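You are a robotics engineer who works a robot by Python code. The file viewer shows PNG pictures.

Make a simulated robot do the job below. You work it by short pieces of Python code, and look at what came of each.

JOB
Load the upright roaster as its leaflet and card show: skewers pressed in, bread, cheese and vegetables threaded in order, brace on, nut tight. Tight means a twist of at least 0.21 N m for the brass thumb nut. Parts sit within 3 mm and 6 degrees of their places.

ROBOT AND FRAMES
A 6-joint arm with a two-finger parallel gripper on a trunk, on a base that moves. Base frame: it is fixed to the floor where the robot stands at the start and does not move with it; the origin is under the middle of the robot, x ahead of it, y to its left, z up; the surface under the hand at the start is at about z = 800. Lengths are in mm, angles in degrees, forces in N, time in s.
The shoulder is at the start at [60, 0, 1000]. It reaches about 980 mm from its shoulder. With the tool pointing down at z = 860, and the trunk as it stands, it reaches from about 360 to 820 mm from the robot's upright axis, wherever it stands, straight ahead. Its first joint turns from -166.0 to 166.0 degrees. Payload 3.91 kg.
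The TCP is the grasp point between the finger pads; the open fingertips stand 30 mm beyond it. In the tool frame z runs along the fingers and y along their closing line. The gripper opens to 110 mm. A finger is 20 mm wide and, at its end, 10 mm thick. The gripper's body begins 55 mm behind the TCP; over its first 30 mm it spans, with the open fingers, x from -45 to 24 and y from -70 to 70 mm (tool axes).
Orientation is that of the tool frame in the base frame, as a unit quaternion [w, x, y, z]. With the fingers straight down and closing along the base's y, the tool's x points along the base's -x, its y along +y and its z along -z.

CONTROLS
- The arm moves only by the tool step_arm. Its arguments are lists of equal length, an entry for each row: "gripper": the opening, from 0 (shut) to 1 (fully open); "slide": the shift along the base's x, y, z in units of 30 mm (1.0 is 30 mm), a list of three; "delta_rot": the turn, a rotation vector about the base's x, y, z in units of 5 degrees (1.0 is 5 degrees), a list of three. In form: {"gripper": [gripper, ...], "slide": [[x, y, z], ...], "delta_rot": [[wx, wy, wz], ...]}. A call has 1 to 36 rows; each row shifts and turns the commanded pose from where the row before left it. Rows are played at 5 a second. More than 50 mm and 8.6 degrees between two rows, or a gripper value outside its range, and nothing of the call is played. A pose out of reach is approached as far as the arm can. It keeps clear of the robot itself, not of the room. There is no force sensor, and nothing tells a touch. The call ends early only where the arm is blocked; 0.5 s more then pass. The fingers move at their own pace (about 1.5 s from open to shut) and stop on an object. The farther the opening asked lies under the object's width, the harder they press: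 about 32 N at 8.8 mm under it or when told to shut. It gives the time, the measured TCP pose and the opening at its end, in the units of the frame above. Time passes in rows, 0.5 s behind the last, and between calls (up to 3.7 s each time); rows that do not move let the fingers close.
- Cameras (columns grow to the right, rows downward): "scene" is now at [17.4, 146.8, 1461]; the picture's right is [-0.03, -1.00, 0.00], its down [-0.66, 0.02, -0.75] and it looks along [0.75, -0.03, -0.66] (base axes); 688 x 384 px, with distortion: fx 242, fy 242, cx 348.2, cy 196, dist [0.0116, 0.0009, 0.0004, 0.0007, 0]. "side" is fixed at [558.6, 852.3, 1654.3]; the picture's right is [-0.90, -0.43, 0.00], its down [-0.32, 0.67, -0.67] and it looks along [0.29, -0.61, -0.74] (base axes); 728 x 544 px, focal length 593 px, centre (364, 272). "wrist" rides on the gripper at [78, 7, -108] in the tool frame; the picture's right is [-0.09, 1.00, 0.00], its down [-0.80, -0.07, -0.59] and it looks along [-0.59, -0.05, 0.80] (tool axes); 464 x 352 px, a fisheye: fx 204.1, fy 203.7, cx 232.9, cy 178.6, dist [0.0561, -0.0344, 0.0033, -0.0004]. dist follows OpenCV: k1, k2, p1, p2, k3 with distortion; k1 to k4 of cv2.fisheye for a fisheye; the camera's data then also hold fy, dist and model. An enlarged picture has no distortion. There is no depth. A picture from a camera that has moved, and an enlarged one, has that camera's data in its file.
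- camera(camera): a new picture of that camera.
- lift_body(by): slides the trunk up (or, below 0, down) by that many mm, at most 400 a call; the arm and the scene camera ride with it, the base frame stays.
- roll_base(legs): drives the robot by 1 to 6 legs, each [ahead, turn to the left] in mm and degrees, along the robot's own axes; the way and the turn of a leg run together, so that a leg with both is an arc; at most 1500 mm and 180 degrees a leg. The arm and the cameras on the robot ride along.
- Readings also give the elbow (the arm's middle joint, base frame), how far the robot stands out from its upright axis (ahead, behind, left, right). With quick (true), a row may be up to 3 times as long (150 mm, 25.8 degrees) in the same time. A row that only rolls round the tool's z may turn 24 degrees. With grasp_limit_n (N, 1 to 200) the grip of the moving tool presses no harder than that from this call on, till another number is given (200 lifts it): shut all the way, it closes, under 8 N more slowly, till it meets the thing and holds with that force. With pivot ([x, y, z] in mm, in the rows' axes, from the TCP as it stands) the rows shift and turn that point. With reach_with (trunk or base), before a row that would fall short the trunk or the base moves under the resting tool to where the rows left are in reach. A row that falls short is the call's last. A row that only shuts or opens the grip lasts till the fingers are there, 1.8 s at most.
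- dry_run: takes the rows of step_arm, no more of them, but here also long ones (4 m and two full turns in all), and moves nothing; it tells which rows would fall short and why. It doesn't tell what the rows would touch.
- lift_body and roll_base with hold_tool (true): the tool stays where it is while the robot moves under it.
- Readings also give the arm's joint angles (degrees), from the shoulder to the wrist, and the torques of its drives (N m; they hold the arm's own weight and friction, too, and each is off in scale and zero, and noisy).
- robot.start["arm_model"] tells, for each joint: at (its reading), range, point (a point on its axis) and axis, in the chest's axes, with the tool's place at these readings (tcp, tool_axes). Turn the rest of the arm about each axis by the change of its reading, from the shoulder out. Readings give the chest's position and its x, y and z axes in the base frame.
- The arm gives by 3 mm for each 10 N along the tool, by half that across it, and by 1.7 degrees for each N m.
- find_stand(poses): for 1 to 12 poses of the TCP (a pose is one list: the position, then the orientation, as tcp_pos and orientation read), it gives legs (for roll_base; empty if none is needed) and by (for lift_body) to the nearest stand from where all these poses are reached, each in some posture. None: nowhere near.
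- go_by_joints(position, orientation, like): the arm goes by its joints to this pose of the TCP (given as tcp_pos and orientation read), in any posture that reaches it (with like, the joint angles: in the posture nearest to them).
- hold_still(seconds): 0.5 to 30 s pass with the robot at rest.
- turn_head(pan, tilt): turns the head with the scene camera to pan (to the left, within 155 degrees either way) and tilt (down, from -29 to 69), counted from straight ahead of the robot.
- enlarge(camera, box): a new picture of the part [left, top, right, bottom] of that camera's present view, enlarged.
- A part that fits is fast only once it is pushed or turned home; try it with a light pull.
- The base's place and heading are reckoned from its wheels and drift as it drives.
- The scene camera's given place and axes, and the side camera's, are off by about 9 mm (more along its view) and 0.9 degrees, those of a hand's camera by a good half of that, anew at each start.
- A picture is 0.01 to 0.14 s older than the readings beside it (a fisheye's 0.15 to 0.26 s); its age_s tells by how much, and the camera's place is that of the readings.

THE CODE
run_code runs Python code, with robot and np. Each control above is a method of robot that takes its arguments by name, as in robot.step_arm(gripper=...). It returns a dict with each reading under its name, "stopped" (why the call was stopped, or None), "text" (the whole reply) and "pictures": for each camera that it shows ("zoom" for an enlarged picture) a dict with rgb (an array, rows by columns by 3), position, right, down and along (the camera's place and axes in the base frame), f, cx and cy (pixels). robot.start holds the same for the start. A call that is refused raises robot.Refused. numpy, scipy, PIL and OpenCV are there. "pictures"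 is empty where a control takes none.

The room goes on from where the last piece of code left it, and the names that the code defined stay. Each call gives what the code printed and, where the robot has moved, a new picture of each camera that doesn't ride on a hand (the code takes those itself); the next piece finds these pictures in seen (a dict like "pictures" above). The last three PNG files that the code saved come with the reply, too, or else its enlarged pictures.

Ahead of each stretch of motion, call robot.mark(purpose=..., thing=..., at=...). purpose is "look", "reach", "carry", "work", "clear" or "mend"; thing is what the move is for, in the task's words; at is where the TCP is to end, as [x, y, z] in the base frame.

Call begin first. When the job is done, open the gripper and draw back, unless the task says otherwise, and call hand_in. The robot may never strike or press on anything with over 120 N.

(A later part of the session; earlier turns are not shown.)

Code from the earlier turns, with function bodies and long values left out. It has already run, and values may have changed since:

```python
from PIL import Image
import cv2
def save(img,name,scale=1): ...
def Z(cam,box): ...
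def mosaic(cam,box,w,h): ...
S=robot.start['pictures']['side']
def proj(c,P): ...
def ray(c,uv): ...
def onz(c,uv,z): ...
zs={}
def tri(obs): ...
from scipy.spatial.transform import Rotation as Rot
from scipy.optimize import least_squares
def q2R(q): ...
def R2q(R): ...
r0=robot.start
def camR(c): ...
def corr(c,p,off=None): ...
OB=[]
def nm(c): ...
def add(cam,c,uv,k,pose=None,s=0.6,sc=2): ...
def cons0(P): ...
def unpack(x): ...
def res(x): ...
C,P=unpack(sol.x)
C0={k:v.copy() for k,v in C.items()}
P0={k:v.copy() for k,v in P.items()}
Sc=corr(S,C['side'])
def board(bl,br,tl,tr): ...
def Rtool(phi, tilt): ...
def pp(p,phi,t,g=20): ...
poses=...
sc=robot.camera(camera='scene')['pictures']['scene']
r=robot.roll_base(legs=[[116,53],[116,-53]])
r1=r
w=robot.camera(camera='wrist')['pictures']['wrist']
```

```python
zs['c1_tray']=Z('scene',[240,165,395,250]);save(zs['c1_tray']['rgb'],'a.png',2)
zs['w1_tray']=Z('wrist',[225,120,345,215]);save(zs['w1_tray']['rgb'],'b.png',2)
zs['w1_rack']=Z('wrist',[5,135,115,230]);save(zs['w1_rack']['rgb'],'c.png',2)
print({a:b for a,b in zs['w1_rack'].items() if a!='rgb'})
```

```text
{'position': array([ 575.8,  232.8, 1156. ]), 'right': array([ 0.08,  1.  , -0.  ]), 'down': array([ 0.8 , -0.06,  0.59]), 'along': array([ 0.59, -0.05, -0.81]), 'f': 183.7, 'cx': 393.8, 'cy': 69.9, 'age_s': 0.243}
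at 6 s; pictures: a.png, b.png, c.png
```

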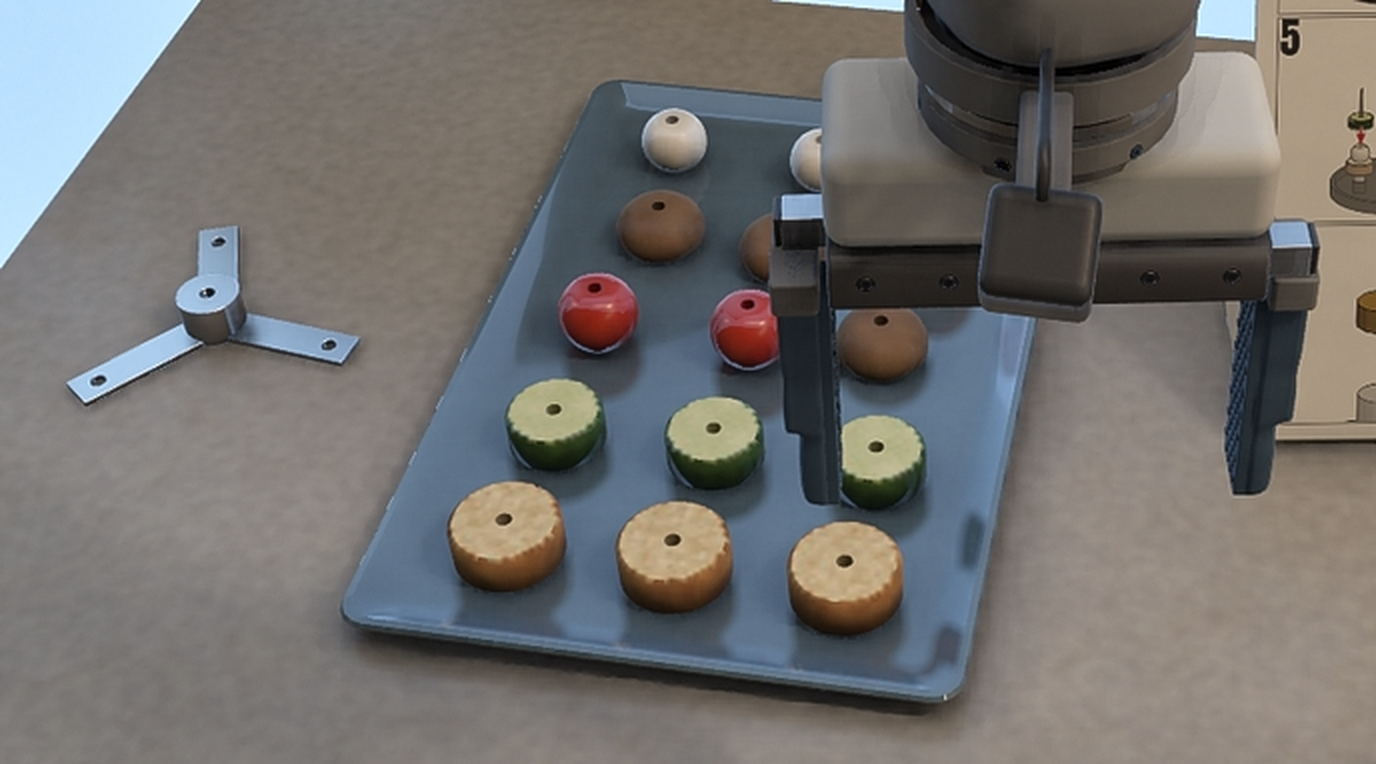

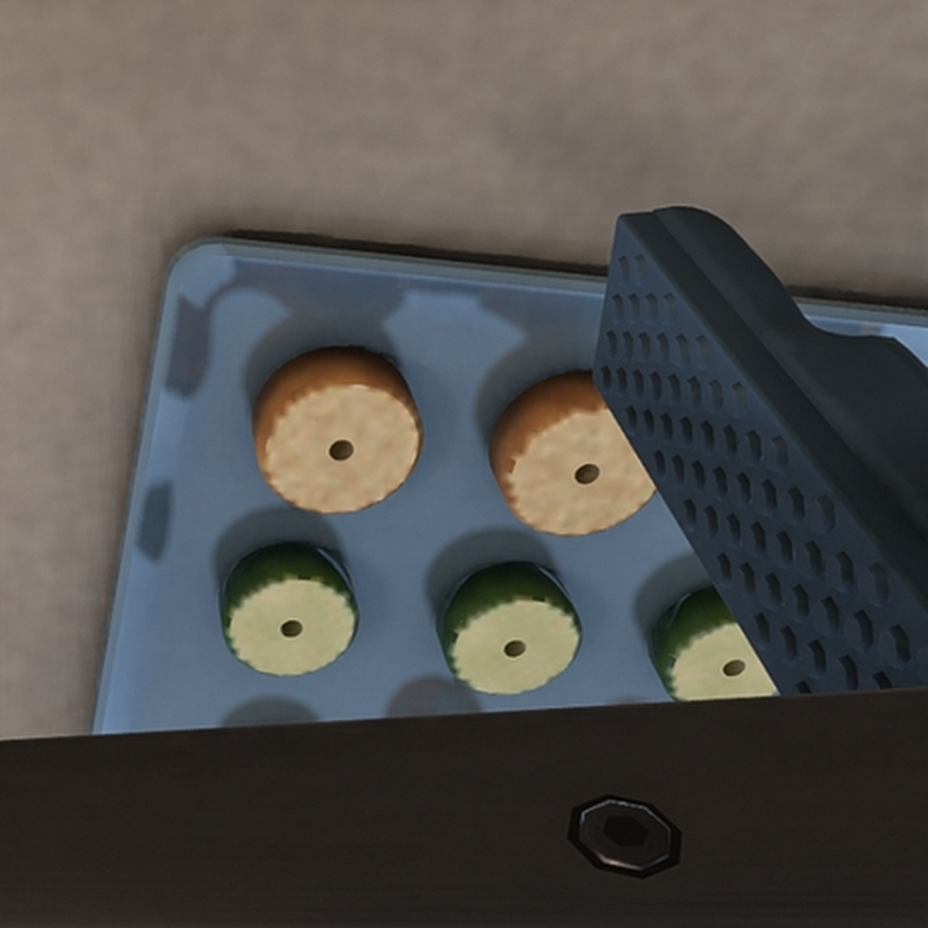

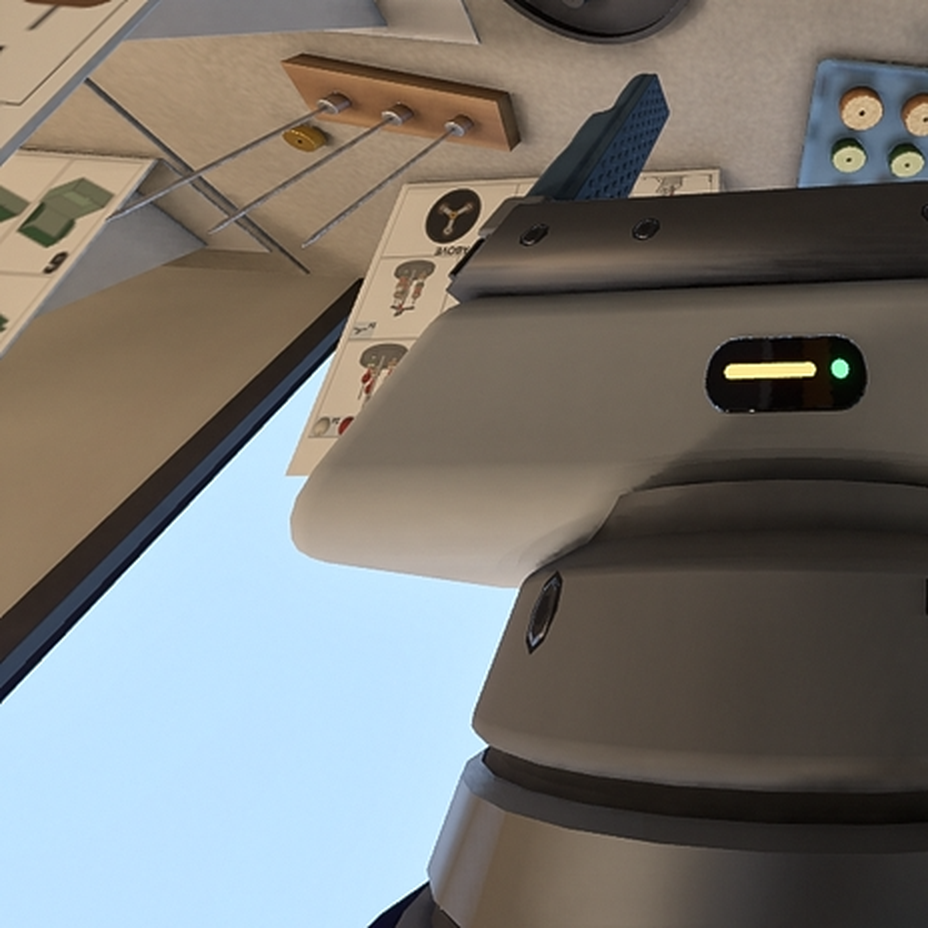

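```python
# hand pose from the wrist camera's (steadier) pose; X = camera in tool frame, averaged over readings
XS=[]
def noteX(r,wc):
    R=q2R(r['orientation']);p=np.array(r['tcp_pos'])
    XS.append((R.T@(wc['position']-p),R.T@camR(wc)))
def getX():
    return np.mean([x[0] for x in XS],0),Rot.from_matrix(np.array([x[1] for x in XS])).mean().as_matrix()
noteX(r0,zs['w0']);noteX(r1,zs['w1_base'])
print([x[0] for x in XS])
def hand(wc):
    t,Rx=getX();R=camR(wc)@Rx.T;return wc['position']-R@t,R
def strip(c): return {k:v for k,v in c.items() if k!='rgb'}
# observations: cam, cam data, uv, point, wrist cam data for tool points (or None), sigma, stand
O2=[]
for cam,c,uv,k,pose,s in OB:
    if k=='cardfoot': continue
    if k in('sL','sR','sB','postT','postS','postB'): k=k+'0'
    O2.append((cam,strip(c),uv,k,None if pose is None else strip(zs['w0']),s,0))
def ob(cam,c,uv,k,wc=None,s=0.6,sc=2): O2.append((cam,strip(c),np.array(uv,float)/sc,k,None if wc is None else strip(wc),s,1))
W1=zs['w1_base']
for k,uv in dict(sB=(429,510.5),sR=(846.5,596.5),sL=(600,818),postT=(811,74),postS=(771,194)).items(): ob('side',zs['s1_base'],uv,k)
ob('side',zs['s1_base'],(231.5,413.5),'fsB',W1);ob('side',zs['s1_base'],(294,434),'fsA',W1)
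for k,uv in dict(sL=(393.5,473),sR=(656,551.5),postT=(629,162),postS=(607,224),blk1=(765,45),blk2=(768,150),k1c=(864,89)).items(): ob('scene',zs['c1_base'],uv,k)
for k,uv in dict(sR=(831,851),sL=(1078.5,929),sB=(972,1094),postT=(576,1054),postS=(701,1026),nut=(510,1342),blk2=(865,1274)).items(): ob('wrist',W1,uv,k,sc=3,s=0.5)
for k,uv in dict(mozL=(672,120),musL=(658,205.5),tomL=(595,287.5),tomM=(748,304),musR=(880.5,320.5),couL=(553.5,409.5),couM=(713,428),couR=(876,446.5),breL=(503,519),breM=(672,540),breR=(844.5,561),hub=(207,292.5),bh1=(218,241.5),bh2=(329,344),bh3=(98,380)).items(): ob('scene',zs['c1_tray'],uv,k)
for k,uv in {'sc1+':(866,284),'sc2+':(949,282),'sc2-':(1150,278),'sc1-':(1232,275)}.items(): ob('scene',zs['c1_tray'],uv,k,W1)
for k,uv in dict(breR=(341,450),breM=(587,473.5),couR=(291,628.5),couM=(514,648),couL=(734,667)).items(): ob('wrist',zs['w1_tray'],uv,k)
for k,uv in dict(k1t=(302,246),k2t=(209,231),k3t=(106,219)).items(): ob('wrist',zs['w1_rack'],uv,k,s=0.8)
PT={k:v.copy() for k,v in P0.items() if k!='cardfoot'}
for k in('sL','sR','sB','postT','postS','postB'):
    PT[k+'0']=PT[k].copy();PT[k]=PT[k]+[-75,-25,0]
del PT['postB']
EXTRA=[]
def cons(P):
    r=[]
    for g in [['mozL','mozM','mozR'],['musL','musM','musR'],['tomL','tomM','tomR'],['couL','couM','couR'],['breL','breM','breR'],['bh1','bh2','bh3'],['sL','sR','sB','sL0','sR0','sB0'],['blk1','blk2'],['k1t','k2t','k3t'],['k1c','k2c','k3c'],['postT','postT0'],['postS','postS0']]:
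        for a in g[1:]: r.append((P[a][2]-P[g[0]][2])/0.15)
    for a,b in [('blk2','blk3'),('postT0','postB0'),('postS0','postB0'),('postS','postT'),('k1t','k1c'),('k2t','k2c'),('k3t','k3c')]:
        r+=list((P[a][:2]-P[b][:2])/(0.2 if a[0]!='k' else 0.7))
    r+=list(((P['sL0']+P['sR0']+P['sB0'])/3-P['postB0'])[:2]/0.2)
    r+=list(((P['sL']+P['sR']+P['sB'])/3-P['postT'])[:2]/0.2)
    r+=list(((P['bh1']+P['bh2']+P['bh3'])/3-P['hub'])[:2]/0.2)
    r.append((P['blk3'][2]-800)/3)
    r.append((P['k1c'][2]-P['blk1'][2]-14)/1)
    for k,v in {'tA-':[10,-54.9,30],'tB-':[-10,-54.9,30],'tA+':[10,54.9,30],'tB+':[-10,54.9,30]}.items():
        r+=list((P[k]-v)/0.5)
    for k,v in {'toA':[10,65,30],'toB':[-10,65,30]}.items(): r+=list((P[k]-v)/1.0)
    for a in ['sc1','sc2']:
        r+=list((P[a+'+']*[1,-1,1]-P[a+'-'])/0.3)
    r+=list((P['sc1+']-P['sc2+'])[[0,2]]/0.2)
    r+=list((P['fsA']*[-1,1,1]-P['fsB'])/0.4); r.append((P['fsA'][1]-70)/2)
    for f in EXTRA: r+=list(np.atleast_1d(f(P)))
    return r
XC=np.concatenate([C0['side'],C0['scene'],C0['wrist'],[0,0,0]])
def BA(verbose=True):
    global XC,PT,C
    names=list(PT);ix={k:i for i,k in enumerate(names)};n=len(O2)
    ci=np.array([['side','scene','wrist'].index(o[0]) for o in O2])
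    Rc=np.array([camR(o[1]) for o in O2]);pc=np.array([o[1]['position'] for o in O2])
    # undistorted image-plane rays and pixel scale
    dl=np.array([np.linalg.solve(np.stack([o[1]['right'],o[1]['down'],o[1]['along']],1),ray(o[1],o[2])) for o in O2]);xy=dl[:,:2]/dl[:,2:]
    wgt=np.array([o[1]['f']/o[5] for o in O2]);pi=np.array([ix[o[3]] for o in O2])
    hs=[(np.zeros(3),np.eye(3)) if o[4] is None else hand(o[4]) for o in O2]
    hp=np.array([h[0] for h in hs]);hR=np.array([h[1] for h in hs])
    oldcam=np.array([o[6]==0 and o[0]!='side' for o in O2]);oldpt=np.array([o[6]==0 and o[4] is not None for o in O2])
    def res(x):
        Cc=x[:18].reshape(3,6);off=x[18:21];Pa=x[21:].reshape(-1,3)
        dR=Rot.from_rotvec(np.radians(Cc[:,3:])).as_matrix()
        R=Rc@dR[ci];p=pc+np.einsum('nij,nj->ni',Rc,Cc[ci,:3])
        X=hp+np.einsum('nij,nj->ni',hR,Pa[pi])
        Rz=Rot.from_euler('z',off[2],degrees=True).as_matrix();t=np.array([off[0],off[1],0])
        X[oldpt]=X[oldpt]@Rz.T+t;p[oldcam]=p[oldcam]@Rz.T+t;R[oldcam]=Rz@R[oldcam]
        l=np.einsum('nji,nj->ni',R,X-p)
        r=((l[:,:2]/l[:,2:]-xy)*wgt[:,None]).ravel()
        pri=np.concatenate([Cc[0]/np.array([10,10,12,1,1,1]),Cc[1]/np.array([5,5,8,.6,.6,.6]),Cc[2]/np.array([3,3,4,.35,.35,.35]),off/np.array([10,10,1])])
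        return np.concatenate([r,cons({k:Pa[i] for k,i in ix.items()}),pri])
    sol=least_squares(res,np.concatenate([XC]+[PT[k] for k in names]),loss='soft_l1',f_scale=2.0,x_scale='jac')
    XC=sol.x[:21].copy();PT={k:sol.x[21+3*i:24+3*i].copy() for k,i in ix.items()}
    C={'side':XC[:6],'scene':XC[6:12],'wrist':XC[12:18]}
    if verbose:
        print('cost',sol.cost,'n',n,C,XC[18:])
        for i,o in enumerate(O2):
            if np.abs(sol.fun[2*i:2*i+2]).max()>1.8: print('  ',i,o[0],o[3],o[6],sol.fun[2*i:2*i+2])
    return sol
BA()
for k in PT: print(k,PT[k])
```

```text
[array([  75.79,    6.25, -107.1 ]), array([  77.26,    6.93, -107.83])]
cost 41.89143077336963 n 129 {'side': array([ 1.51,  8.09, 18.19, -0.72, -0.28, -0.91]), 'scene': array([-0.51, -4.29,  7.09,  0.16, -0.07, -0.05]), 'wrist': array([-1.58,  2.73,  4.74,  0.03, -0.29, -0.37])} [5.61 0.73 0.19]
   101 wrist blk2 1 [-12.88   0.59]
mozL [1073.62  377.97  831.46]
mozM [1055.93  304.9   831.47]
mozR [1048.45  241.92  831.46]
musL [1014.41  380.36  825.48]
musM [996.98 321.82 825.47]
tomR [987.08 252.72 835.73]
tomL [945.28 401.63 835.73]
tomM [932.81 333.86 835.73]
musR [931.96 276.06 825.47]
couL [881.18 413.9  823.91]
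couM [868.61 345.88 823.9 ]
couR [855.95 277.93 823.92]
breL [817.05 425.96 826.01]
breM [804.44 357.93 826.01]
breR [791.76 289.87 826.  ]
hub [963.08 578.99 821.26]
bh1 [1019.07  591.03  804.21]
bh2 [945.58 524.53 804.22]
bh3 [924.66 621.49 804.21]
sL [588.38 112.85 828.79]
sR [554.39  19.7  828.79]
sB [651.97  36.74 828.79]
blk1 [ 816.48 -111.48  822.13]
blk2 [751.38 -90.96 822.11]
blk3 [751.36 -90.98 801.33]
tA- [  9.9  -55.11  29.82]
tB- [ -9.52 -55.28  30.1 ]
tA+ [ 9.87 55.11 29.96]
tB+ [-9.41 55.16 30.21]
sc2- [ 23.58 -24.8  -63.17]
sc2+ [ 23.6   24.83 -63.21]
sc1- [ 23.61 -45.26 -63.26]
sc1+ [ 23.64  45.25 -63.2 ]
fsA [  5.3   71.63 -48.08]
fsB [ -5.52  71.6  -48.07]
toA [10.27 64.9  29.84]
toB [-9.91 64.86 29.84]
k1t [ 772.54 -139.58  986.35]
k2t [ 754.96 -196.04  986.34]
k3t [ 737.12 -251.98  986.34]
k1c [ 772.73 -139.47  837.63]
k2c [ 755.12 -195.97  837.63]
k3c [ 737.15 -252.09  837.64]
nut [ 790.14 -360.07  812.86]
postT [ 598.18   56.43 1004.19]
postS [598.21  56.47 970.67]
sL0 [663.84 147.03 828.8 ]
sR0 [630.    53.63 828.8 ]
sB0 [727.7   70.78 828.75]
postT0 [ 673.75   90.41 1004.2 ]
postS0 [673.83  90.43 970.68]
postB0 [673.78  90.43 809.34]
at 6 s; pictures: none, as the robot has not moved
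```

```python
O2=[o for i,o in enumerate(O2) if i!=101];BA()
AM=robot.start['arm_model']
AP=np.array(AM['point']);AA=np.array(AM['axis']);AT=np.array(AM['at']);JI=[0,1,3,4,5,6]
last=r1
def fk(q6,chest=None):
    cp=np.array(last['chest position']) if chest is None else chest;cR=np.array(last['chest axes']).T
    R=np.eye(3);t=np.zeros(3);pts={}
    for j,a in zip(JI,q6):
        pts[j]=cp+cR@(R@AP[j]+t)
        Rj=Rot.from_rotvec(AA[j]/np.linalg.norm(AA[j])*np.radians(a-AT[j])).as_matrix()
        t=R@(AP[j]-Rj@AP[j])+t;R=R@Rj
    return cp+cR@(R@np.array(AM['tcp'])+t),cR@R@np.array(AM['tool_axes']).T,pts
def ik(p,R,q0,chest=None):
    def f(q):
        a,b,_=fk(q,chest);return np.concatenate([a-p,200*Rot.from_matrix(b@R.T).as_rotvec()])
    s=least_squares(f,q0,method='lm');return s.x,np.linalg.norm(s.fun)
def seg(a,b,n): return np.array(a)+np.linspace(0,1,n)[:,None]*(np.array(b,float)-np.array(a))
def quad(a,b,c,d,n=25,m=45): return np.concatenate([seg(x,y,m) for x,y in zip(seg(a,c,n),seg(b,d,n))])
Sc=corr(S,C['side'])
cb=board((588,252),(659,146),(551,110),(634,19));lb=board((381,250),(457,136),(306,115),(406,15));print(cb,lb)
OBST={'card':np.concatenate([quad(*cb),quad(cb[0]+[175,-75,0],cb[1]+[185,0,0],cb[0]*.2+cb[2]*.8+[-7,-40,0],cb[1]*.2+cb[3]*.8+[7,40,0],12,30)]),'leaflet':quad(*lb)}
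def ring(c,r,n=12): return np.array([[c[0]+r*np.cos(a),c[1]+r*np.sin(a),c[2]] for a in np.linspace(0,2*np.pi,n,endpoint=False)])
def cyl(c,r,z0,z1,n=12,dz=5): return np.concatenate([ring([c[0],c[1],z],r,n) for z in np.linspace(z0,z1,int((z1-z0)/dz)+2)])
OBST['post']=np.concatenate([cyl(PT['postT'],6,809,971,8),cyl(PT['postT'],3,971,1005,6)])
for k in('k1','k2','k3'): OBST[k]=cyl(PT[k+'t'],2,822,987,4)
def dbox(X,lo,hi):
    d=np.maximum(np.array(lo)-X,X-np.array(hi));return np.linalg.norm(np.maximum(d,0),axis=1)+np.minimum(d.max(1),0)
def dcap(X,a,b,r):
    a=np.array(a,float);b=np.array(b,float);u=b-a;t=np.clip((X-a)@u/max(u@u,1e-9),0,1);return np.linalg.norm(X-a-t[:,None]*u,axis=1)-r
def clear(p,R,g,q=None,chest=None,skip=()):
    out={}
    if q is not None: _,_,J=fk(q,chest)
    for k,X in OBST.items():
        if k in skip: continue
        L=(X-p)@R;A=L.copy();A[:,1]=abs(A[:,1]);h=g/2
        d={'finger':np.minimum(dbox(A,[-10,h,10],[10,h+10,30]),dbox(A,[-11,h,-55],[12,h+17,10])),'body':dbox(L,[-24,-57,-105],[24,57,-55]),'box':dbox(L,[-45,-22,-130],[-24,22,-78]),
           'wrist':dcap(L,[0,0,-150],[0,0,-205],48),'cam':dcap(L,[88,7,-122],[88,7,-122],27)}
        if q is not None:
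            d['fore']=dcap(X,J[4],J[5],50);d['upper']=dcap(X,J[1],J[3],70);d['elbow']=dcap(X,J[3],J[4],80)
        n=min(d,key=lambda a:d[a].min());out[k]=(round(float(d[n].min()),1),n)
    return out
def plan(wps,vmax=42.,acc=16.,vend=None):
    # wps: (x,y,z,phi,tilt,grip_mm,blend,speed); first is the start. Corners rounded, speed eased.
    W=np.array([w[:6] for w in wps],float);sc=np.array([1,1,1,5.5,5.5,0.]);N=len(W)
    pts=[W[0]];vs=[wps[1][7] if len(wps[1])>7 else vmax]
    for i in range(1,N):
        v=wps[i][7] if len(wps[i])>7 else vmax
        b=wps[i][6] if (i<N-1 and len(wps[i])>6) else 0
        if b>0:
            l0=np.linalg.norm((W[i]-W[i-1])*sc);l1=np.linalg.norm((W[i+1]-W[i])*sc)
            a=W[i]+(W[i-1]-W[i])*min(b/l0,0.5 if i>1 else 0.9);c=W[i]+(W[i+1]-W[i])*min(b/l1,0.5 if i<N-2 else 0.9)
        else: a=W[i]
        n=max(2,int(np.linalg.norm((a-pts[-1])*sc)/0.5))
        for x in seg(pts[-1],a,n)[1:]: pts.append(x);vs.append(v)
        if b>0:
            v2=wps[i+1][7] if len(wps[i+1])>7 else vmax
            for t in np.linspace(0,1,80)[1:]: pts.append((1-t)**2*a+2*t*(1-t)*W[i]+t*t*c);vs.append(max(v,v2))
    pts=np.array(pts);v=np.array(vs,float);D=np.diff(pts*sc,axis=0);ds=np.linalg.norm(D,axis=1)
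    keep=np.concatenate([[True],ds>1e-6]);pts=pts[keep];v=v[keep];D=np.diff(pts*sc,axis=0);ds=np.linalg.norm(D,axis=1)
    T=D/ds[:,None];kap=np.linalg.norm(np.diff(T,axis=0),axis=1)/(0.5*(ds[1:]+ds[:-1]))
    v[1:-1]=np.minimum(v[1:-1],np.sqrt(1.3*acc/np.maximum(kap,1e-6)));v[0]=v[-1]=1.0
    for i in range(1,len(v)): v[i]=min(v[i],np.sqrt(v[i-1]**2+2*acc*ds[i-1]))
    for i in range(len(v)-2,-1,-1): v[i]=min(v[i],np.sqrt(v[i+1]**2+2*acc*ds[i]))
    t=np.concatenate([[0],np.cumsum(ds/(0.5*(v[1:]+v[:-1])))]);n=max(1,int(np.ceil(t[-1])))
    ts=np.linspace(0,t[-1],n+1)[1:]
    return np.stack([np.interp(ts,t,pts[:,j]) for j in range(6)],1)
G=0.   # the planned point lies G mm beyond the TCP along the fingers
def topose(row,g=None):
    R=Rtool(row[3],row[4]);return np.array(row[:3])-(G if g is None else g)*R[:,2],R
def check(rows,chest=None,skip=(),q=None,gw=None,g=None):
    q=np.array(last['joint angles'])[JI] if q is None else q;best={};Q=[]
    for i,row in enumerate(rows):
        p,R=topose(row,g);q,e=ik(p,R,q,chest);Q.append(q)
        if e>0.5: print('ik fail',i,e)
        for k,v in clear(p,R,row[5] if gw is None else gw,q,chest,skip).items():
            if k not in best or v[0]<best[k][0]: best[k]=v+(i,)
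    Q=np.array(Q);print(len(rows),'rows; joints',Q.min(0).round(),Q.max(0).round(),'maxstep',(np.abs(np.diff(Q,axis=0)).max(0).round() if len(Q)>1 else ''),{k:v for k,v in best.items() if v[0]<40});return q
hp,hR=hand(W1);CMD=[hp.copy(),hR.copy()];cur=[*hp,0.6,0,110]
def torows(rows):
    p,R=CMD;sl=[];dr=[];gr=[]
    for row in rows:
        p2,R2=topose(row);sl.append(((p2-p)/30).tolist());dr.append((np.degrees(Rot.from_matrix(R2@R.T).as_rotvec())/5).tolist());gr.append(float(np.clip(row[5]/110,0,1)));p,R=p2,R2
    return dict(gripper=gr,slide=sl,delta_rot=dr),[p,R]
def where():
    global WC,HP,HR
    WC=robot.camera(camera='wrist')['pictures']['wrist'];HP,HR=hand(WC);return HP,HR
LOG=[]
def run(rows,free=True,**kw):
    global CMD,cur,last
    rows=np.array(rows,float)
    for i in range(0,len(rows),36):
        a,end=torows(rows[i:i+36]);last=robot.step_arm(**a,**kw);CMD=end;cur=list(rows[i:i+36][-1])
        if last['stopped']: print('STOPPED',last['text']);break
    where();noteX(last,WC);LOG.append((CMD,HP,HR,last['joint angles'],last['joint torques']))
    print('t',last['time_s'],'hand',HP,'err',HP-CMD[0],'rot',np.degrees(Rot.from_matrix(HR@CMD[1].T).as_rotvec()),'grip',last['grip_width'],'q',last['joint angles'],'tq',last['joint torques'])
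    return last
k=PT['k1t']
rows=plan([cur,[735,20,1052,-35,0,45,80],[k[0],k[1],1030,-60,0,30]])
q=check(rows)
q=check(plan([rows[-1],[k[0],k[1],958,-60,0,30]]),q=q)
print(robot.dry_run(**torows(rows)[0])['text'])
```

```text
cost 19.276766273549367 n 128 {'side': array([ 1.49,  8.5 , 18.46, -0.7 , -0.27, -0.91]), 'scene': array([-0.59, -4.25,  6.96,  0.17, -0.06, -0.06]), 'wrist': array([-1.58,  2.75,  4.75,  0.03, -0.29, -0.36])} [5.62 0.69 0.19]
(array([512.29, -56.5 , 803.  ]), array([ 437.16, -471.88,  803.  ]), array([ 655.49,  -82.4 , 1063.  ]), array([ 584.93, -498.61, 1059.85])) (array([873.67, 117.68, 803.  ]), array([ 870.17, -297.77,  803.  ]), array([1021.71,  116.44, 1061.74]), array([1018.27, -299.02, 1059.57]))
15 rows; joints [-15.   3.  86.  -0.  61.  16.] [ 27.  26. 115.   0.  67.  34.] maxstep [4. 3. 3. 0. 1. 2.] {'k1': (18.1, 'finger', 13), 'k2': (35.8, 'finger', 14)}
5 rows; joints [27. 26. 87.  0. 58. 34.] [27. 30. 92.  0. 66. 34.] maxstep [0. 1. 2. 0. 3. 0.] {'k1': (13.3, 'finger', 1), 'k2': (29.3, 'finger', 2)}
every row is in reach
at 6 s; pictures: scene, side
```

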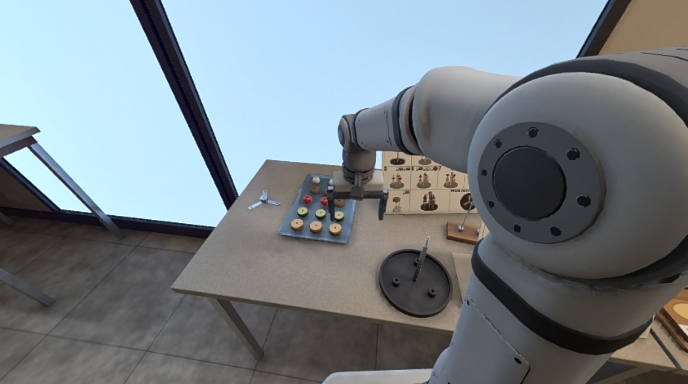

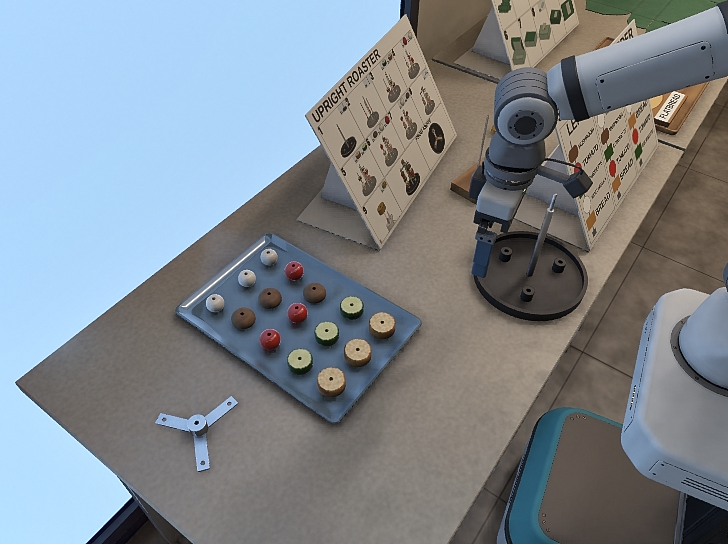

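```python
robot.mark(purpose='reach',thing='first skewer',at=[float(k[0]),float(k[1]),958])
run(rows)
BASEPIC={}
def zoomat(cam,X,w,base=None):
    # enlarge round the place where world point X is expected; w = width of the box in px of the plain picture
    c=robot.camera(camera=cam)['pictures'][cam] if base is None else base
    H,Wd=c['rgb'].shape[:2];u=proj(corr(c,C[cam]),X);h=w*H/Wd if cam!='wrist' else w
    x0=int(np.clip(u[0]-w/2,0,Wd-w));y0=int(np.clip(u[1]-h/2,0,H-h))
    z=Z(cam,[x0,y0,x0+int(w),y0+int(h)]);z['cam']=cam;return z
def show(z,name,marks={},sc=2):
    im=np.array(Image.fromarray(z['rgb']).resize((z['rgb'].shape[1]*sc,z['rgb'].shape[0]*sc),Image.LANCZOS));cz=corr(z,C[z['cam']])
    for n,X in marks.items():
        u=proj(cz,X)*sc
        if 0<u[0]<im.shape[1] and 0<u[1]<im.shape[0]:
            print(name,n,u.round(1));x,y=int(u[0]),int(u[1])
            for dx,dy in((1,0),(-1,0),(0,1),(0,-1)): cv2.line(im,(x+dx*14,y+dy*14),(x+dx*24,y+dy*24),(0,255,0),1)
    Image.fromarray(im).save(name)
def TP(v): return HP+HR@np.array(v,float)
W2=strip(WC)
mk={n:PT[n] for n in['k1t','k2t','k3t','k1c','k2c','k3c','nut','blk1','blk2']}
za=zoomat('wrist',PT['k1t']+[0,0,-50],170);show(za,'a.png',mk,3)
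zb=zoomat('side',HP+[0,0,20],121);show(zb,'b.png',{**mk,**{n:TP(PT[n]) for n in['sc1+','sc2+','sc2-','sc1-']}})
```

```text
t 9.3 hand [ 773.3  -139.85 1032.03] err [ 0.78 -0.17  2.03] rot [-0.24  0.01  0.13] grip 30.1 q [26.8, 26.1, 0.0, 86.4, -0.2, 67.3, 33.6] tq [-1.74, -24.89, 0.47, -10.49, 0.08, -0.11, 0.1]
a.png k1t [695.3 957.8]
a.png k2t [ 416.4 1234.7]
a.png k1c [695.5 654.9]
a.png k2c [523.9 851. ]
a.png k3c [ 378.4 1014.5]
a.png nut [ 449.4 1310.4]
a.png blk1 [928.7 605.2]
a.png blk2 [704.  355.7]
b.png k1t [666.7 927.6]
b.png k2t [878.8 778.4]
b.png k3t [1081.3  638.1]
b.png sc1+ [510.8 385.5]
b.png sc2+ [649.5 380.7]
b.png sc2- [985.6 370. ]
b.png sc1- [1123.8  365. ]
at 9 s; pictures: scene, side, a.png, b.png
```

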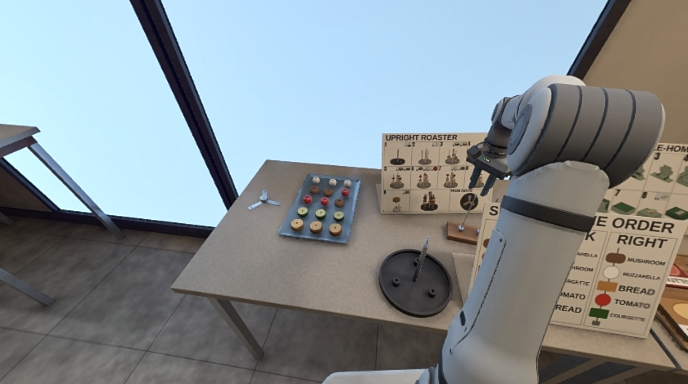

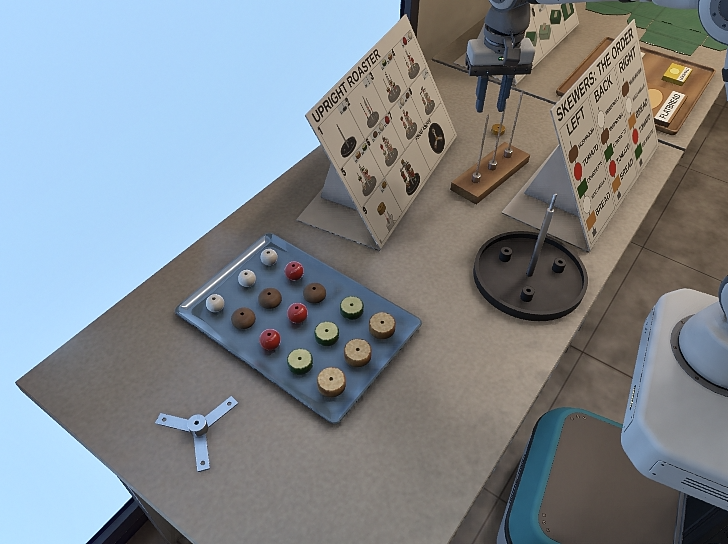

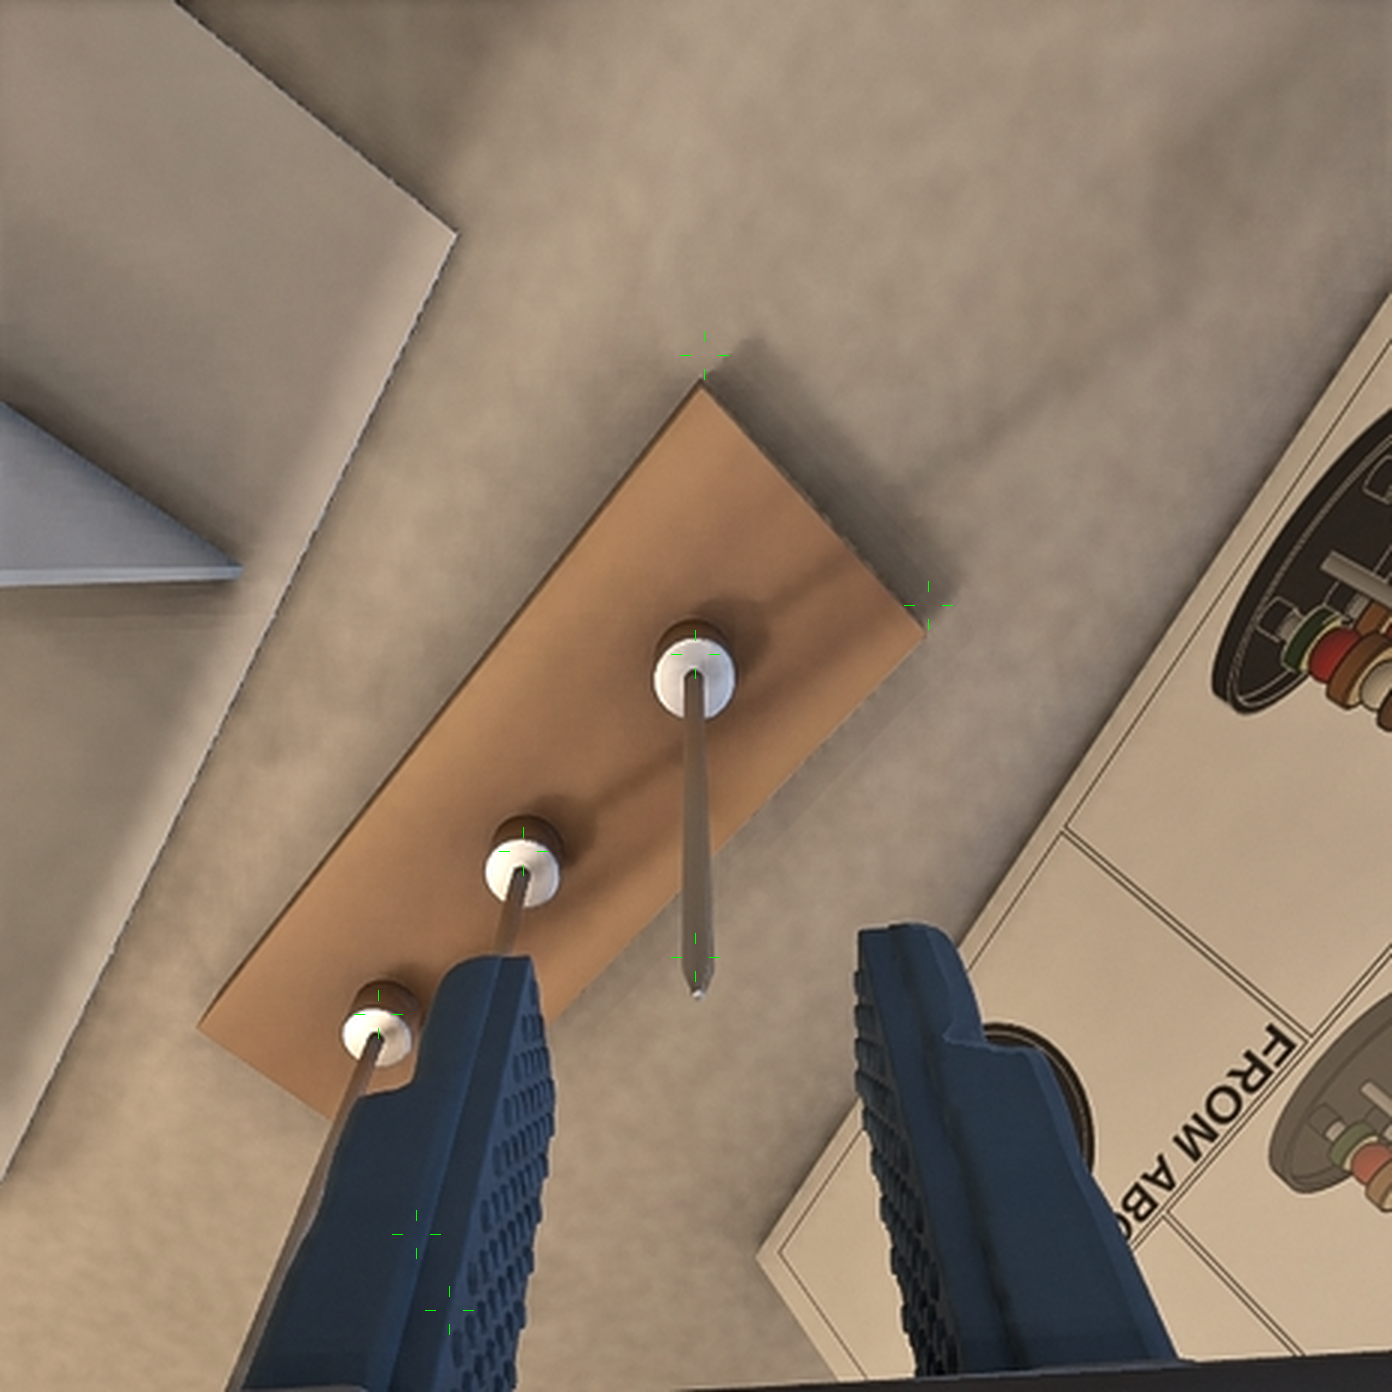

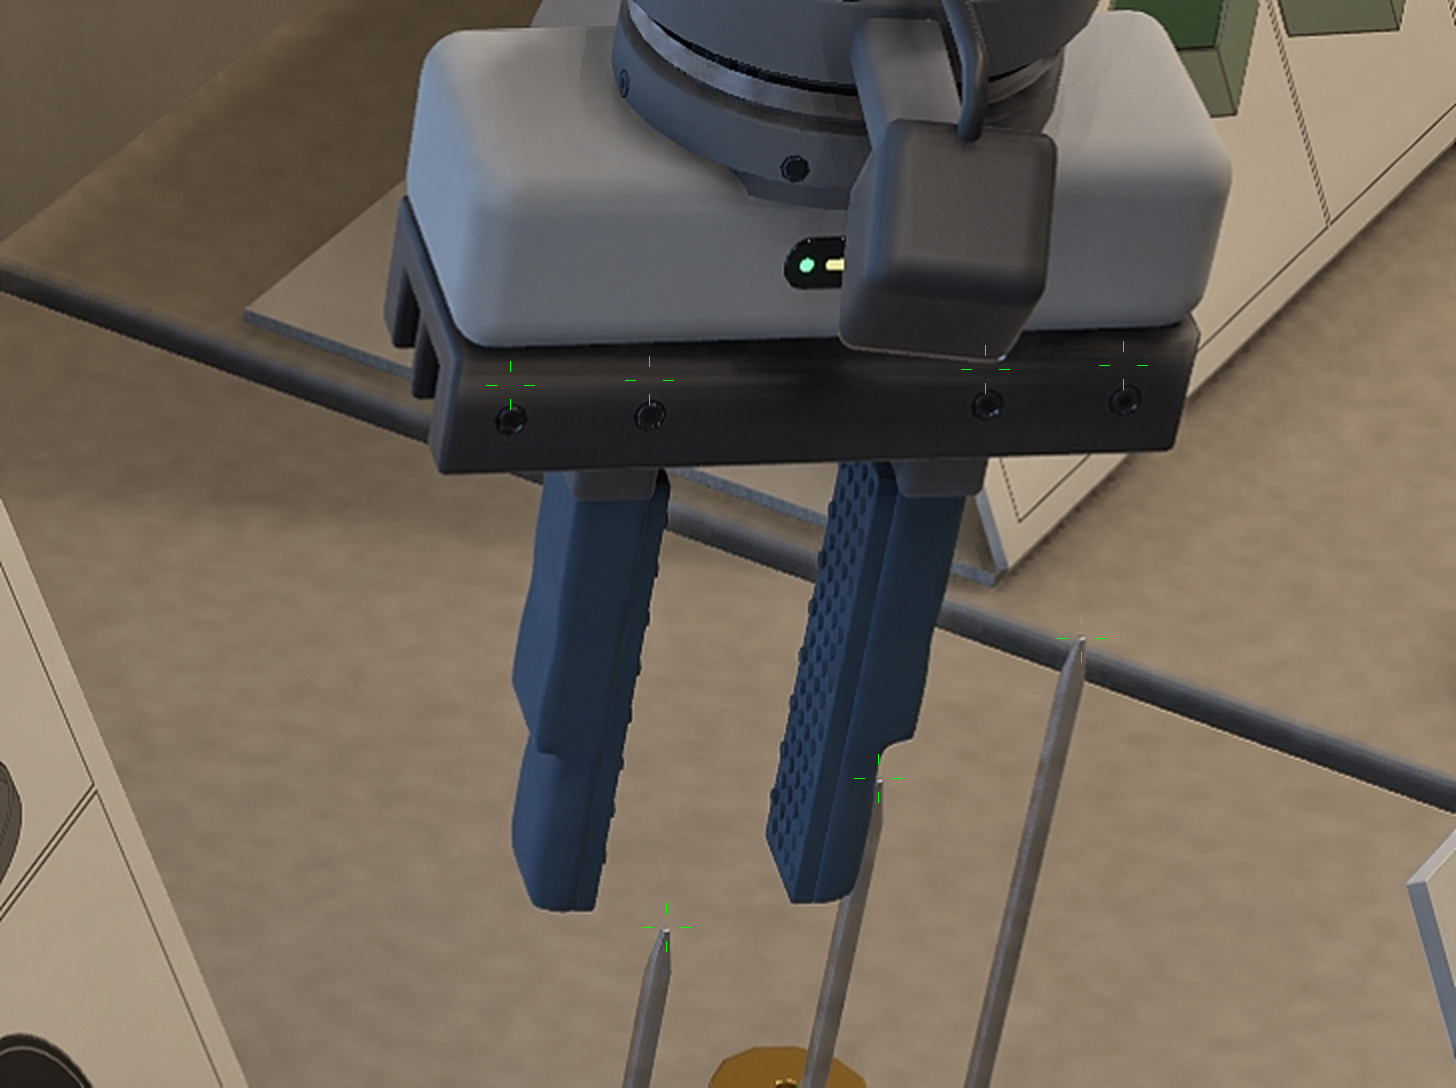

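```python
for n,uv in dict(k1t=(698,994),k1c=(694.5,679),k2c=(522,874),k3c=(376,1037),blk1=(926,632),blk2=(702,387)).items(): ob('wrist',za,uv,n,sc=3,s=0.6)
for n,uv in {'sc1+':(510.5,419),'sc2+':(650,414.5),'sc2-':(987.5,404.5),'sc1-':(1125,400)}.items(): ob('side',zb,uv,n,W2)
for n,uv in dict(k1t=(666,931),k2t=(879,781),k3t=(1081,639)).items(): ob('side',zb,uv,n)
PT['uA+']=np.array([10,15.,30]);PT['uA-']=np.array([10,-15.,30]);PT['uB-']=np.array([-10,-15.,30])
ob('side',zb,(594,910),'uA+',W2,1);ob('side',zb,(792,902),'uA-',W2,1);ob('side',zb,(766,836),'uB-',W2,1)
ob('wrist',za,(859,930),'uA+',W2,1,3);ob('wrist',za,(529,956),'uA-',W2,1,3)
EXTRA.append(lambda P:np.concatenate([(P['uA+']-P['tA+']-[0,-39.9,0])/0.3,(P['uA-']-P['tA-']-[0,39.9,0])/0.3,(P['uB-']-P['tB-']-[0,39.9,0])/0.3]))
BA()
for n in ['k1t','k1c','k2t','k2c','k3t','k3c','blk3','sL','sR','sB','postT','nut','breR','mozL','hub','tA+','tA-','tB+','tB-','sc1+','fsA']: print(n,PT[n])
print([x[0] for x in XS],last['tcp_pos'],last['chest position'],last['chest axes'])
print(fk(np.array(last['joint angles'])[JI])[0])
zc=zoomat('scene',HP+[0,0,20],115);show(zc,'a.png',{**{n:PT[n] for n in['k1t','k1c']},**{n:TP(PT[n]) for n in['sc1+','sc2+','sc2-','sc1-','uA+','uA-']}})
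```

```text
cost 66.80644274330817 n 146 {'side': array([-3.26, 11.17,  5.56, -0.54, -0.15, -0.92]), 'scene': array([-0.99, -2.73, -1.17,  0.32, -0.01, -0.19]), 'wrist': array([-1.85,  2.09,  2.85, -0.15, -0.41, -0.44])} [ 2.76 -1.08  0.2 ]
   70 side k1t 0 [-0.6   1.84]
   144 wrist uA+ 1 [-6.53  0.35]
   145 wrist uA- 1 [ 6.81 -0.03]
k1t [ 773.71 -143.43  988.05]
k1c [ 773.74 -144.18  837.67]
k2t [ 755.87 -201.51  988.01]
k2c [ 755.91 -201.81  837.67]
k3t [ 737.92 -258.83  988.01]
k3c [ 737.71 -259.18  837.67]
blk3 [752.36 -96.13 799.91]
sL [587.46 110.45 826.48]
sR [552.97  15.88 826.52]
sB [651.92  33.02 826.5 ]
postT [ 597.36   53.19 1003.95]
nut [ 791.38 -368.06  813.13]
breR [794.35 289.69 822.45]
mozL [1079.85  379.39  828.98]
hub [968.28 583.27 817.29]
tA+ [10.29 55.73 29.86]
tA- [ 10.04 -56.23  29.86]
tB+ [-9.3  55.53 30.15]
tB- [ -9.4  -56.14  30.14]
sc1+ [ 24.45  45.98 -64.45]
fsA [  5.26  74.31 -50.84]
[array([  75.79,    6.25, -107.1 ]), array([  77.26,    6.93, -107.83]), array([  76.56,    7.79, -109.61])] [772.3, -140.5, 1029.9] [204.9, 111.4, 1000.8] [[1.0, 0.0083, -0.0001], [-0.0083, 1.0, 0.0], [0.0001, 0.0, 1.0]]
[ 772.64 -140.15 1031.78]
a.png k1t [617.6 595.2]
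a.png sc1+ [527.  175.2]
a.png sc2+ [602.5 215.9]
a.png sc2- [799.2 322.8]
a.png sc1- [885.9 369.5]
a.png uA+ [542.9 532.6]
a.png uA- [656.2 603.7]
at 9 s; pictures: a.png
```

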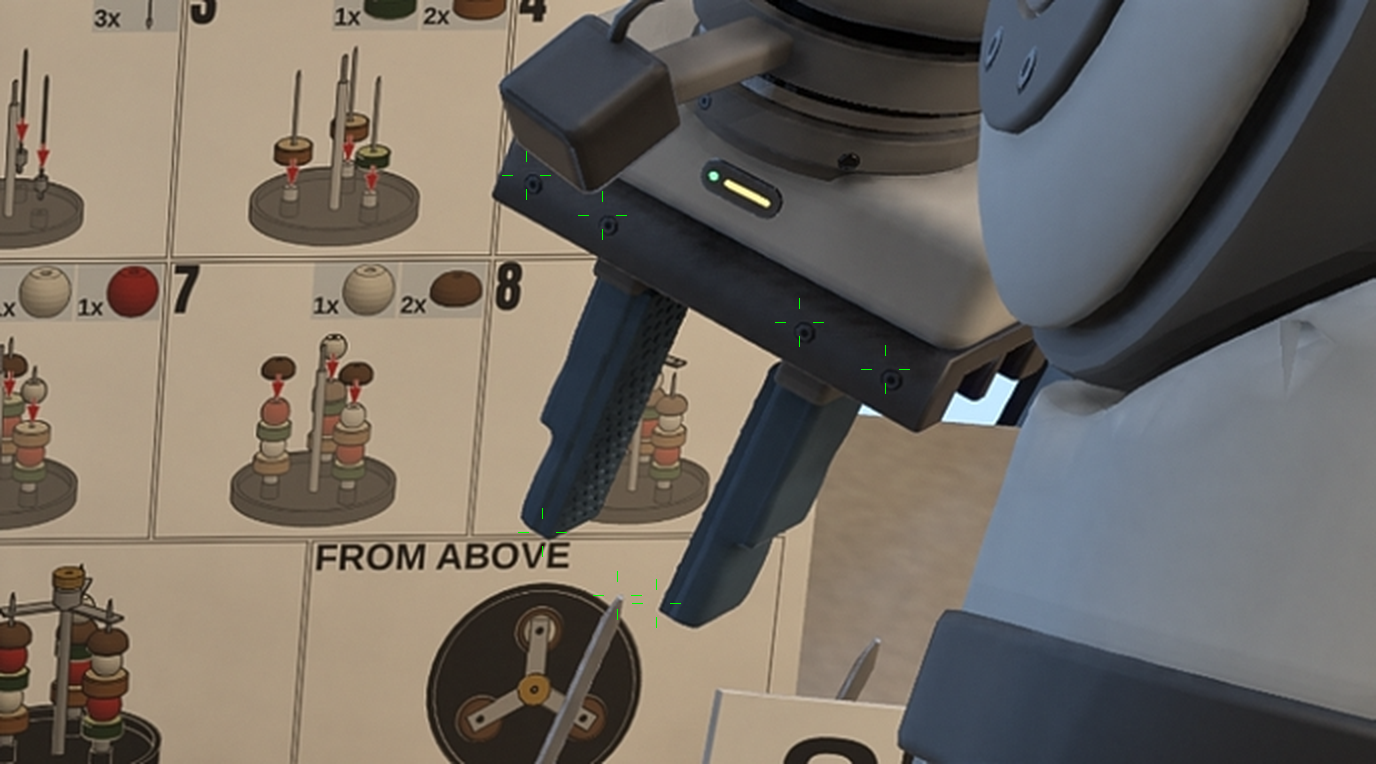

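```python
print(za['f'],za['cx'],za['cy'])
for z,uv,sc in[(zs['w0'],(1101,982),3),(zs['w1_tray'],(625,835),2),(zs['w0'],(1095,482),3),(zs['w1_tray'],(617,214),2),(za,(859,930),3),(za,(529,956),3),(zs['w0'],(235,549),3)]:
    d=camR(z).T@ray(z,np.array(uv)/sc);print(np.round(1000*d/d[2],1))
for n,uv in {'sc1+':(533,184),'sc2+':(608,225),'sc2-':(804,332),'sc1-':(891,379)}.items(): ob('scene',zc,uv,n,W2)
ob('scene',zc,(620,598),'k1t');ob('scene',zc,(877,641),'k2t')
# rest poses, keyed by the wrist camera's given place
REST={}
def key(wc): return tuple(np.round(wc['position'],1))
def rest(r,wc,stand=1): REST[key(wc)]=dict(p=np.array(r['tcp_pos']),R=q2R(r['orientation']),wc=strip(wc),stand=stand,d=np.zeros(6))
rest(r0,zs['w0'],0);rest(r1,W1);rest(last,W2)
XT,XR=np.array([76.6,7.,-108.]),getX()[1]
def hpose(k):
    o=REST[k];return o['p']+o['d'][:3],Rot.from_rotvec(np.radians(o['d'][3:])).as_matrix()@o['R']
EXTRA=[lambda P:np.concatenate([(P['uA+']-P['tA+']-[0,-39.9,0])/0.5,(P['uA-']-P['tA-']-[0,39.9,0])/0.5,(P['uB-']-P['tB-']-[0,39.9,0])/0.5])]
def cons(P):
    r=[]
    for g in [['mozL','mozM','mozR'],['musL','musM','musR'],['tomL','tomM','tomR'],['couL','couM','couR'],['breL','breM','breR'],['bh1','bh2','bh3'],['sL','sR','sB','sL0','sR0','sB0'],['blk1','blk2'],['k1t','k2t','k3t'],['k1c','k2c','k3c'],['postT','postT0'],['postS','postS0']]:
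        for a in g[1:]: r.append((P[a][2]-P[g[0]][2])/0.15)
    for a,b in [('blk2','blk3'),('postT0','postB0'),('postS0','postB0'),('postS','postT'),('k1t','k1c'),('k2t','k2c'),('k3t','k3c')]:
        r+=list((P[a][:2]-P[b][:2])/(0.2 if a[0]!='k' else 0.7))
    r+=list(((P['sL0']+P['sR0']+P['sB0'])/3-P['postB0'])[:2]/0.2)
    r+=list(((P['sL']+P['sR']+P['sB'])/3-P['postT'])[:2]/0.2)
    r+=list(((P['bh1']+P['bh2']+P['bh3'])/3-P['hub'])[:2]/0.2)
    r.append((P['blk3'][2]-800)/3)
    for s in '+-':
        r+=[(P['tA'+s][0]+P['tB'+s][0])/0.3,(P['tA'+s][0]-10)/1,(P['tA'+s][2]-30)/0.4,(P['tB'+s][2]-30)/0.4,(P['tA'+s][1]-P['tB'+s][1])/0.3]
    r+=[(P['tA+'][1]+P['tA-'][1])/0.2,(P['tA+'][1]-56)/2]
    for k,v in {'toA':[10,65,30],'toB':[-10,65,30]}.items(): r+=list((P[k]-v)/2.0)
    for a in ['sc1','sc2']:
        r+=list((P[a+'+']*[1,-1,1]-P[a+'-'])/0.15)
    r+=list((P['sc1+']-P['sc2+'])[[0,2]]/0.1)
    r+=list((P['fsA']*[-1,1,1]-P['fsB'])/0.3); r.append((P['fsA'][1]-71)/2)
    for f in EXTRA: r+=list(np.atleast_1d(f(P)))
    return r
def BA(verbose=True):
    global XC,PT,C
    names=list(PT);ix={k:i for i,k in enumerate(names)};n=len(O2)
    used=[]
    def pidx(k):
        if k not in used: used.append(k)
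        return used.index(k)
    ci=np.array([['side','scene','wrist'].index(o[0]) for o in O2]);isw=ci==2
    Rc=np.array([XR if o[0]=='wrist' else camR(o[1]) for o in O2]);pc=np.array([XT if o[0]=='wrist' else o[1]['position'] for o in O2])
    kc=np.array([pidx(key(o[1])) if o[0]=='wrist' else -1 for o in O2]);kp=np.array([-1 if o[4] is None else pidx(key(o[4])) for o in O2]);ist=kp>=0
    dl=np.array([np.linalg.solve(np.stack([o[1]['right'],o[1]['down'],o[1]['along']],1),ray(o[1],o[2])) for o in O2]);xy=dl[:,:2]/dl[:,2:]
    wgt=np.array([o[1]['f']/o[5] for o in O2]);pi=np.array([ix[o[3]] for o in O2])
    hp=np.array([REST[k]['p'] for k in used]);hR=np.array([REST[k]['R'] for k in used]);m=len(used)
    oldcam=np.array([o[6]==0 and o[0]!='side' for o in O2]);oldpt=np.array([o[6]==0 and o[4] is not None for o in O2])
    def res(x):
        Cc=x[:18].reshape(3,6);off=x[18:21];D=x[21:21+6*m].reshape(-1,6);Pa=x[21+6*m:].reshape(-1,3)
        dR=Rot.from_rotvec(np.radians(Cc[:,3:])).as_matrix()
        R=Rc@dR[ci];p=pc+np.einsum('nij,nj->ni',Rc,Cc[ci,:3])
        Hp=hp+D[:,:3];HRr=Rot.from_rotvec(np.radians(D[:,3:])).as_matrix()@hR
        p[isw]=Hp[kc[isw]]+np.einsum('nij,nj->ni',HRr[kc[isw]],p[isw]);R[isw]=HRr[kc[isw]]@R[isw]
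        X=Pa[pi].copy();X[ist]=Hp[kp[ist]]+np.einsum('nij,nj->ni',HRr[kp[ist]],X[ist])
        Rz=Rot.from_euler('z',off[2],degrees=True).as_matrix();t=np.array([off[0],off[1],0])
        X[oldpt]=X[oldpt]@Rz.T+t;p[oldcam]=p[oldcam]@Rz.T+t;R[oldcam]=Rz@R[oldcam]
        l=np.einsum('nji,nj->ni',R,X-p)
        r=((l[:,:2]/l[:,2:]-xy)*wgt[:,None]).ravel()
        pri=np.concatenate([Cc[0]/np.array([10,10,12,1,1,1]),Cc[1]/np.array([5,5,8,.6,.6,.6]),Cc[2]/np.array([3,3,4,.35,.35,.35]),off/np.array([10,10,1]),(D/np.array([.5,.5,.5,.13,.13,.13])).ravel()])
        return np.concatenate([r,cons({k:Pa[i] for k,i in ix.items()}),pri])
    sol=least_squares(res,np.concatenate([XC]+[REST[k]['d'] for k in used]+[PT[k] for k in names]),loss='soft_l1',f_scale=2.0,x_scale='jac',ftol=1e-6)
    XC=sol.x[:21].copy();PT={k:sol.x[21+6*m+3*i:24+6*m+3*i].copy() for k,i in ix.items()}
    for i,k in enumerate(used): REST[k]['d']=sol.x[21+6*i:27+6*i].copy()
    C={'side':XC[:6],'scene':XC[6:12],'wrist':XC[12:18]}
    if verbose:
        print('cost',sol.cost,'n',n,C,XC[18:])
        for k in used[-6:]: print('  pose',REST[k]['p'],REST[k]['d'])
        for i,o in enumerate(O2):
            if np.abs(sol.fun[2*i:2*i+2]).max()>1.8: print('  ',i,o[0],o[3],o[6],sol.fun[2*i:2*i+2])
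    return sol
BA()
for n in ['k1t','k1c','k2t','k2c','k3t','k3c','blk1','blk3','sL','sR','sB','postT','postS','nut','breR','mozL','hub','tA+','tA-','tB+','tB-','uA+','uA-','sc1+','fsA']: print(n,PT[n])
```

```text
438.4 225.3 406.3
[ 404.5  201.  1000. ]
[ 404.   200.9 1000. ]
[ 399.2 -239.  1000. ]
[ 398.3 -240.  1000. ]
[ 139.3 -219.7 1000. ]
[-111.7 -199.9 1000. ]
[-357.6 -180.1 1000. ]
cost 43.135329777567634 n 152 {'side': array([-1.49,  9.4 ,  6.9 , -0.64, -0.23, -0.88]), 'scene': array([-1.53, -4.84, -0.76,  0.19,  0.  , -0.08]), 'wrist': array([-2.02,  2.85,  3.11, -0.01, -0.27, -0.31])} [ 3.11 -0.66  0.19]
  pose [ 447.9  112.1 1048.9] [ 0.35 -0.17 -0.05 -0.03 -0.05 -0.08]
  pose [ 652.9  226.7 1048. ] [-0.68  0.14  0.34 -0.16  0.07  0.01]
  pose [ 772.3 -140.5 1029.9] [ 0.21  0.   -0.28  0.11 -0.01 -0.03]
   141 side uA+ 1 [-2.    0.19]
   144 wrist uA+ 1 [-5.76  0.34]
   145 wrist uA- 1 [5.96 0.32]
k1t [ 773.49 -143.51  987.03]
k1c [ 773.68 -143.74  836.95]
k2t [ 755.6  -201.02  987.01]
k2c [ 755.82 -201.06  836.95]
k3t [ 737.67 -258.07  987.03]
k3c [ 737.63 -258.11  836.94]
blk1 [ 818.26 -116.22  820.49]
blk3 [752.33 -95.51 799.41]
sL [587.41 111.32 827.04]
sR [552.92  16.97 827.06]
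sB [651.74  34.14 827.05]
postT [ 597.31   54.18 1004.46]
postS [597.33  54.23 970.57]
nut [ 791.76 -370.01  810.1 ]
breR [793.65 290.24 823.68]
mozL [1079.12  379.31  829.39]
hub [967.45 582.95 818.57]
tA+ [ 9.75 56.11 29.86]
tA- [  9.63 -56.14  29.95]
tB+ [-9.62 56.12 30.13]
tB- [ -9.56 -56.17  30.05]
uA+ [10.13 16.56 29.51]
uA- [  9.63 -16.63  29.82]
sc1+ [ 23.83  45.93 -64.5 ]
fsA [  5.41  71.65 -48.5 ]
at 9 s; pictures: none, as the robot has not moved
```

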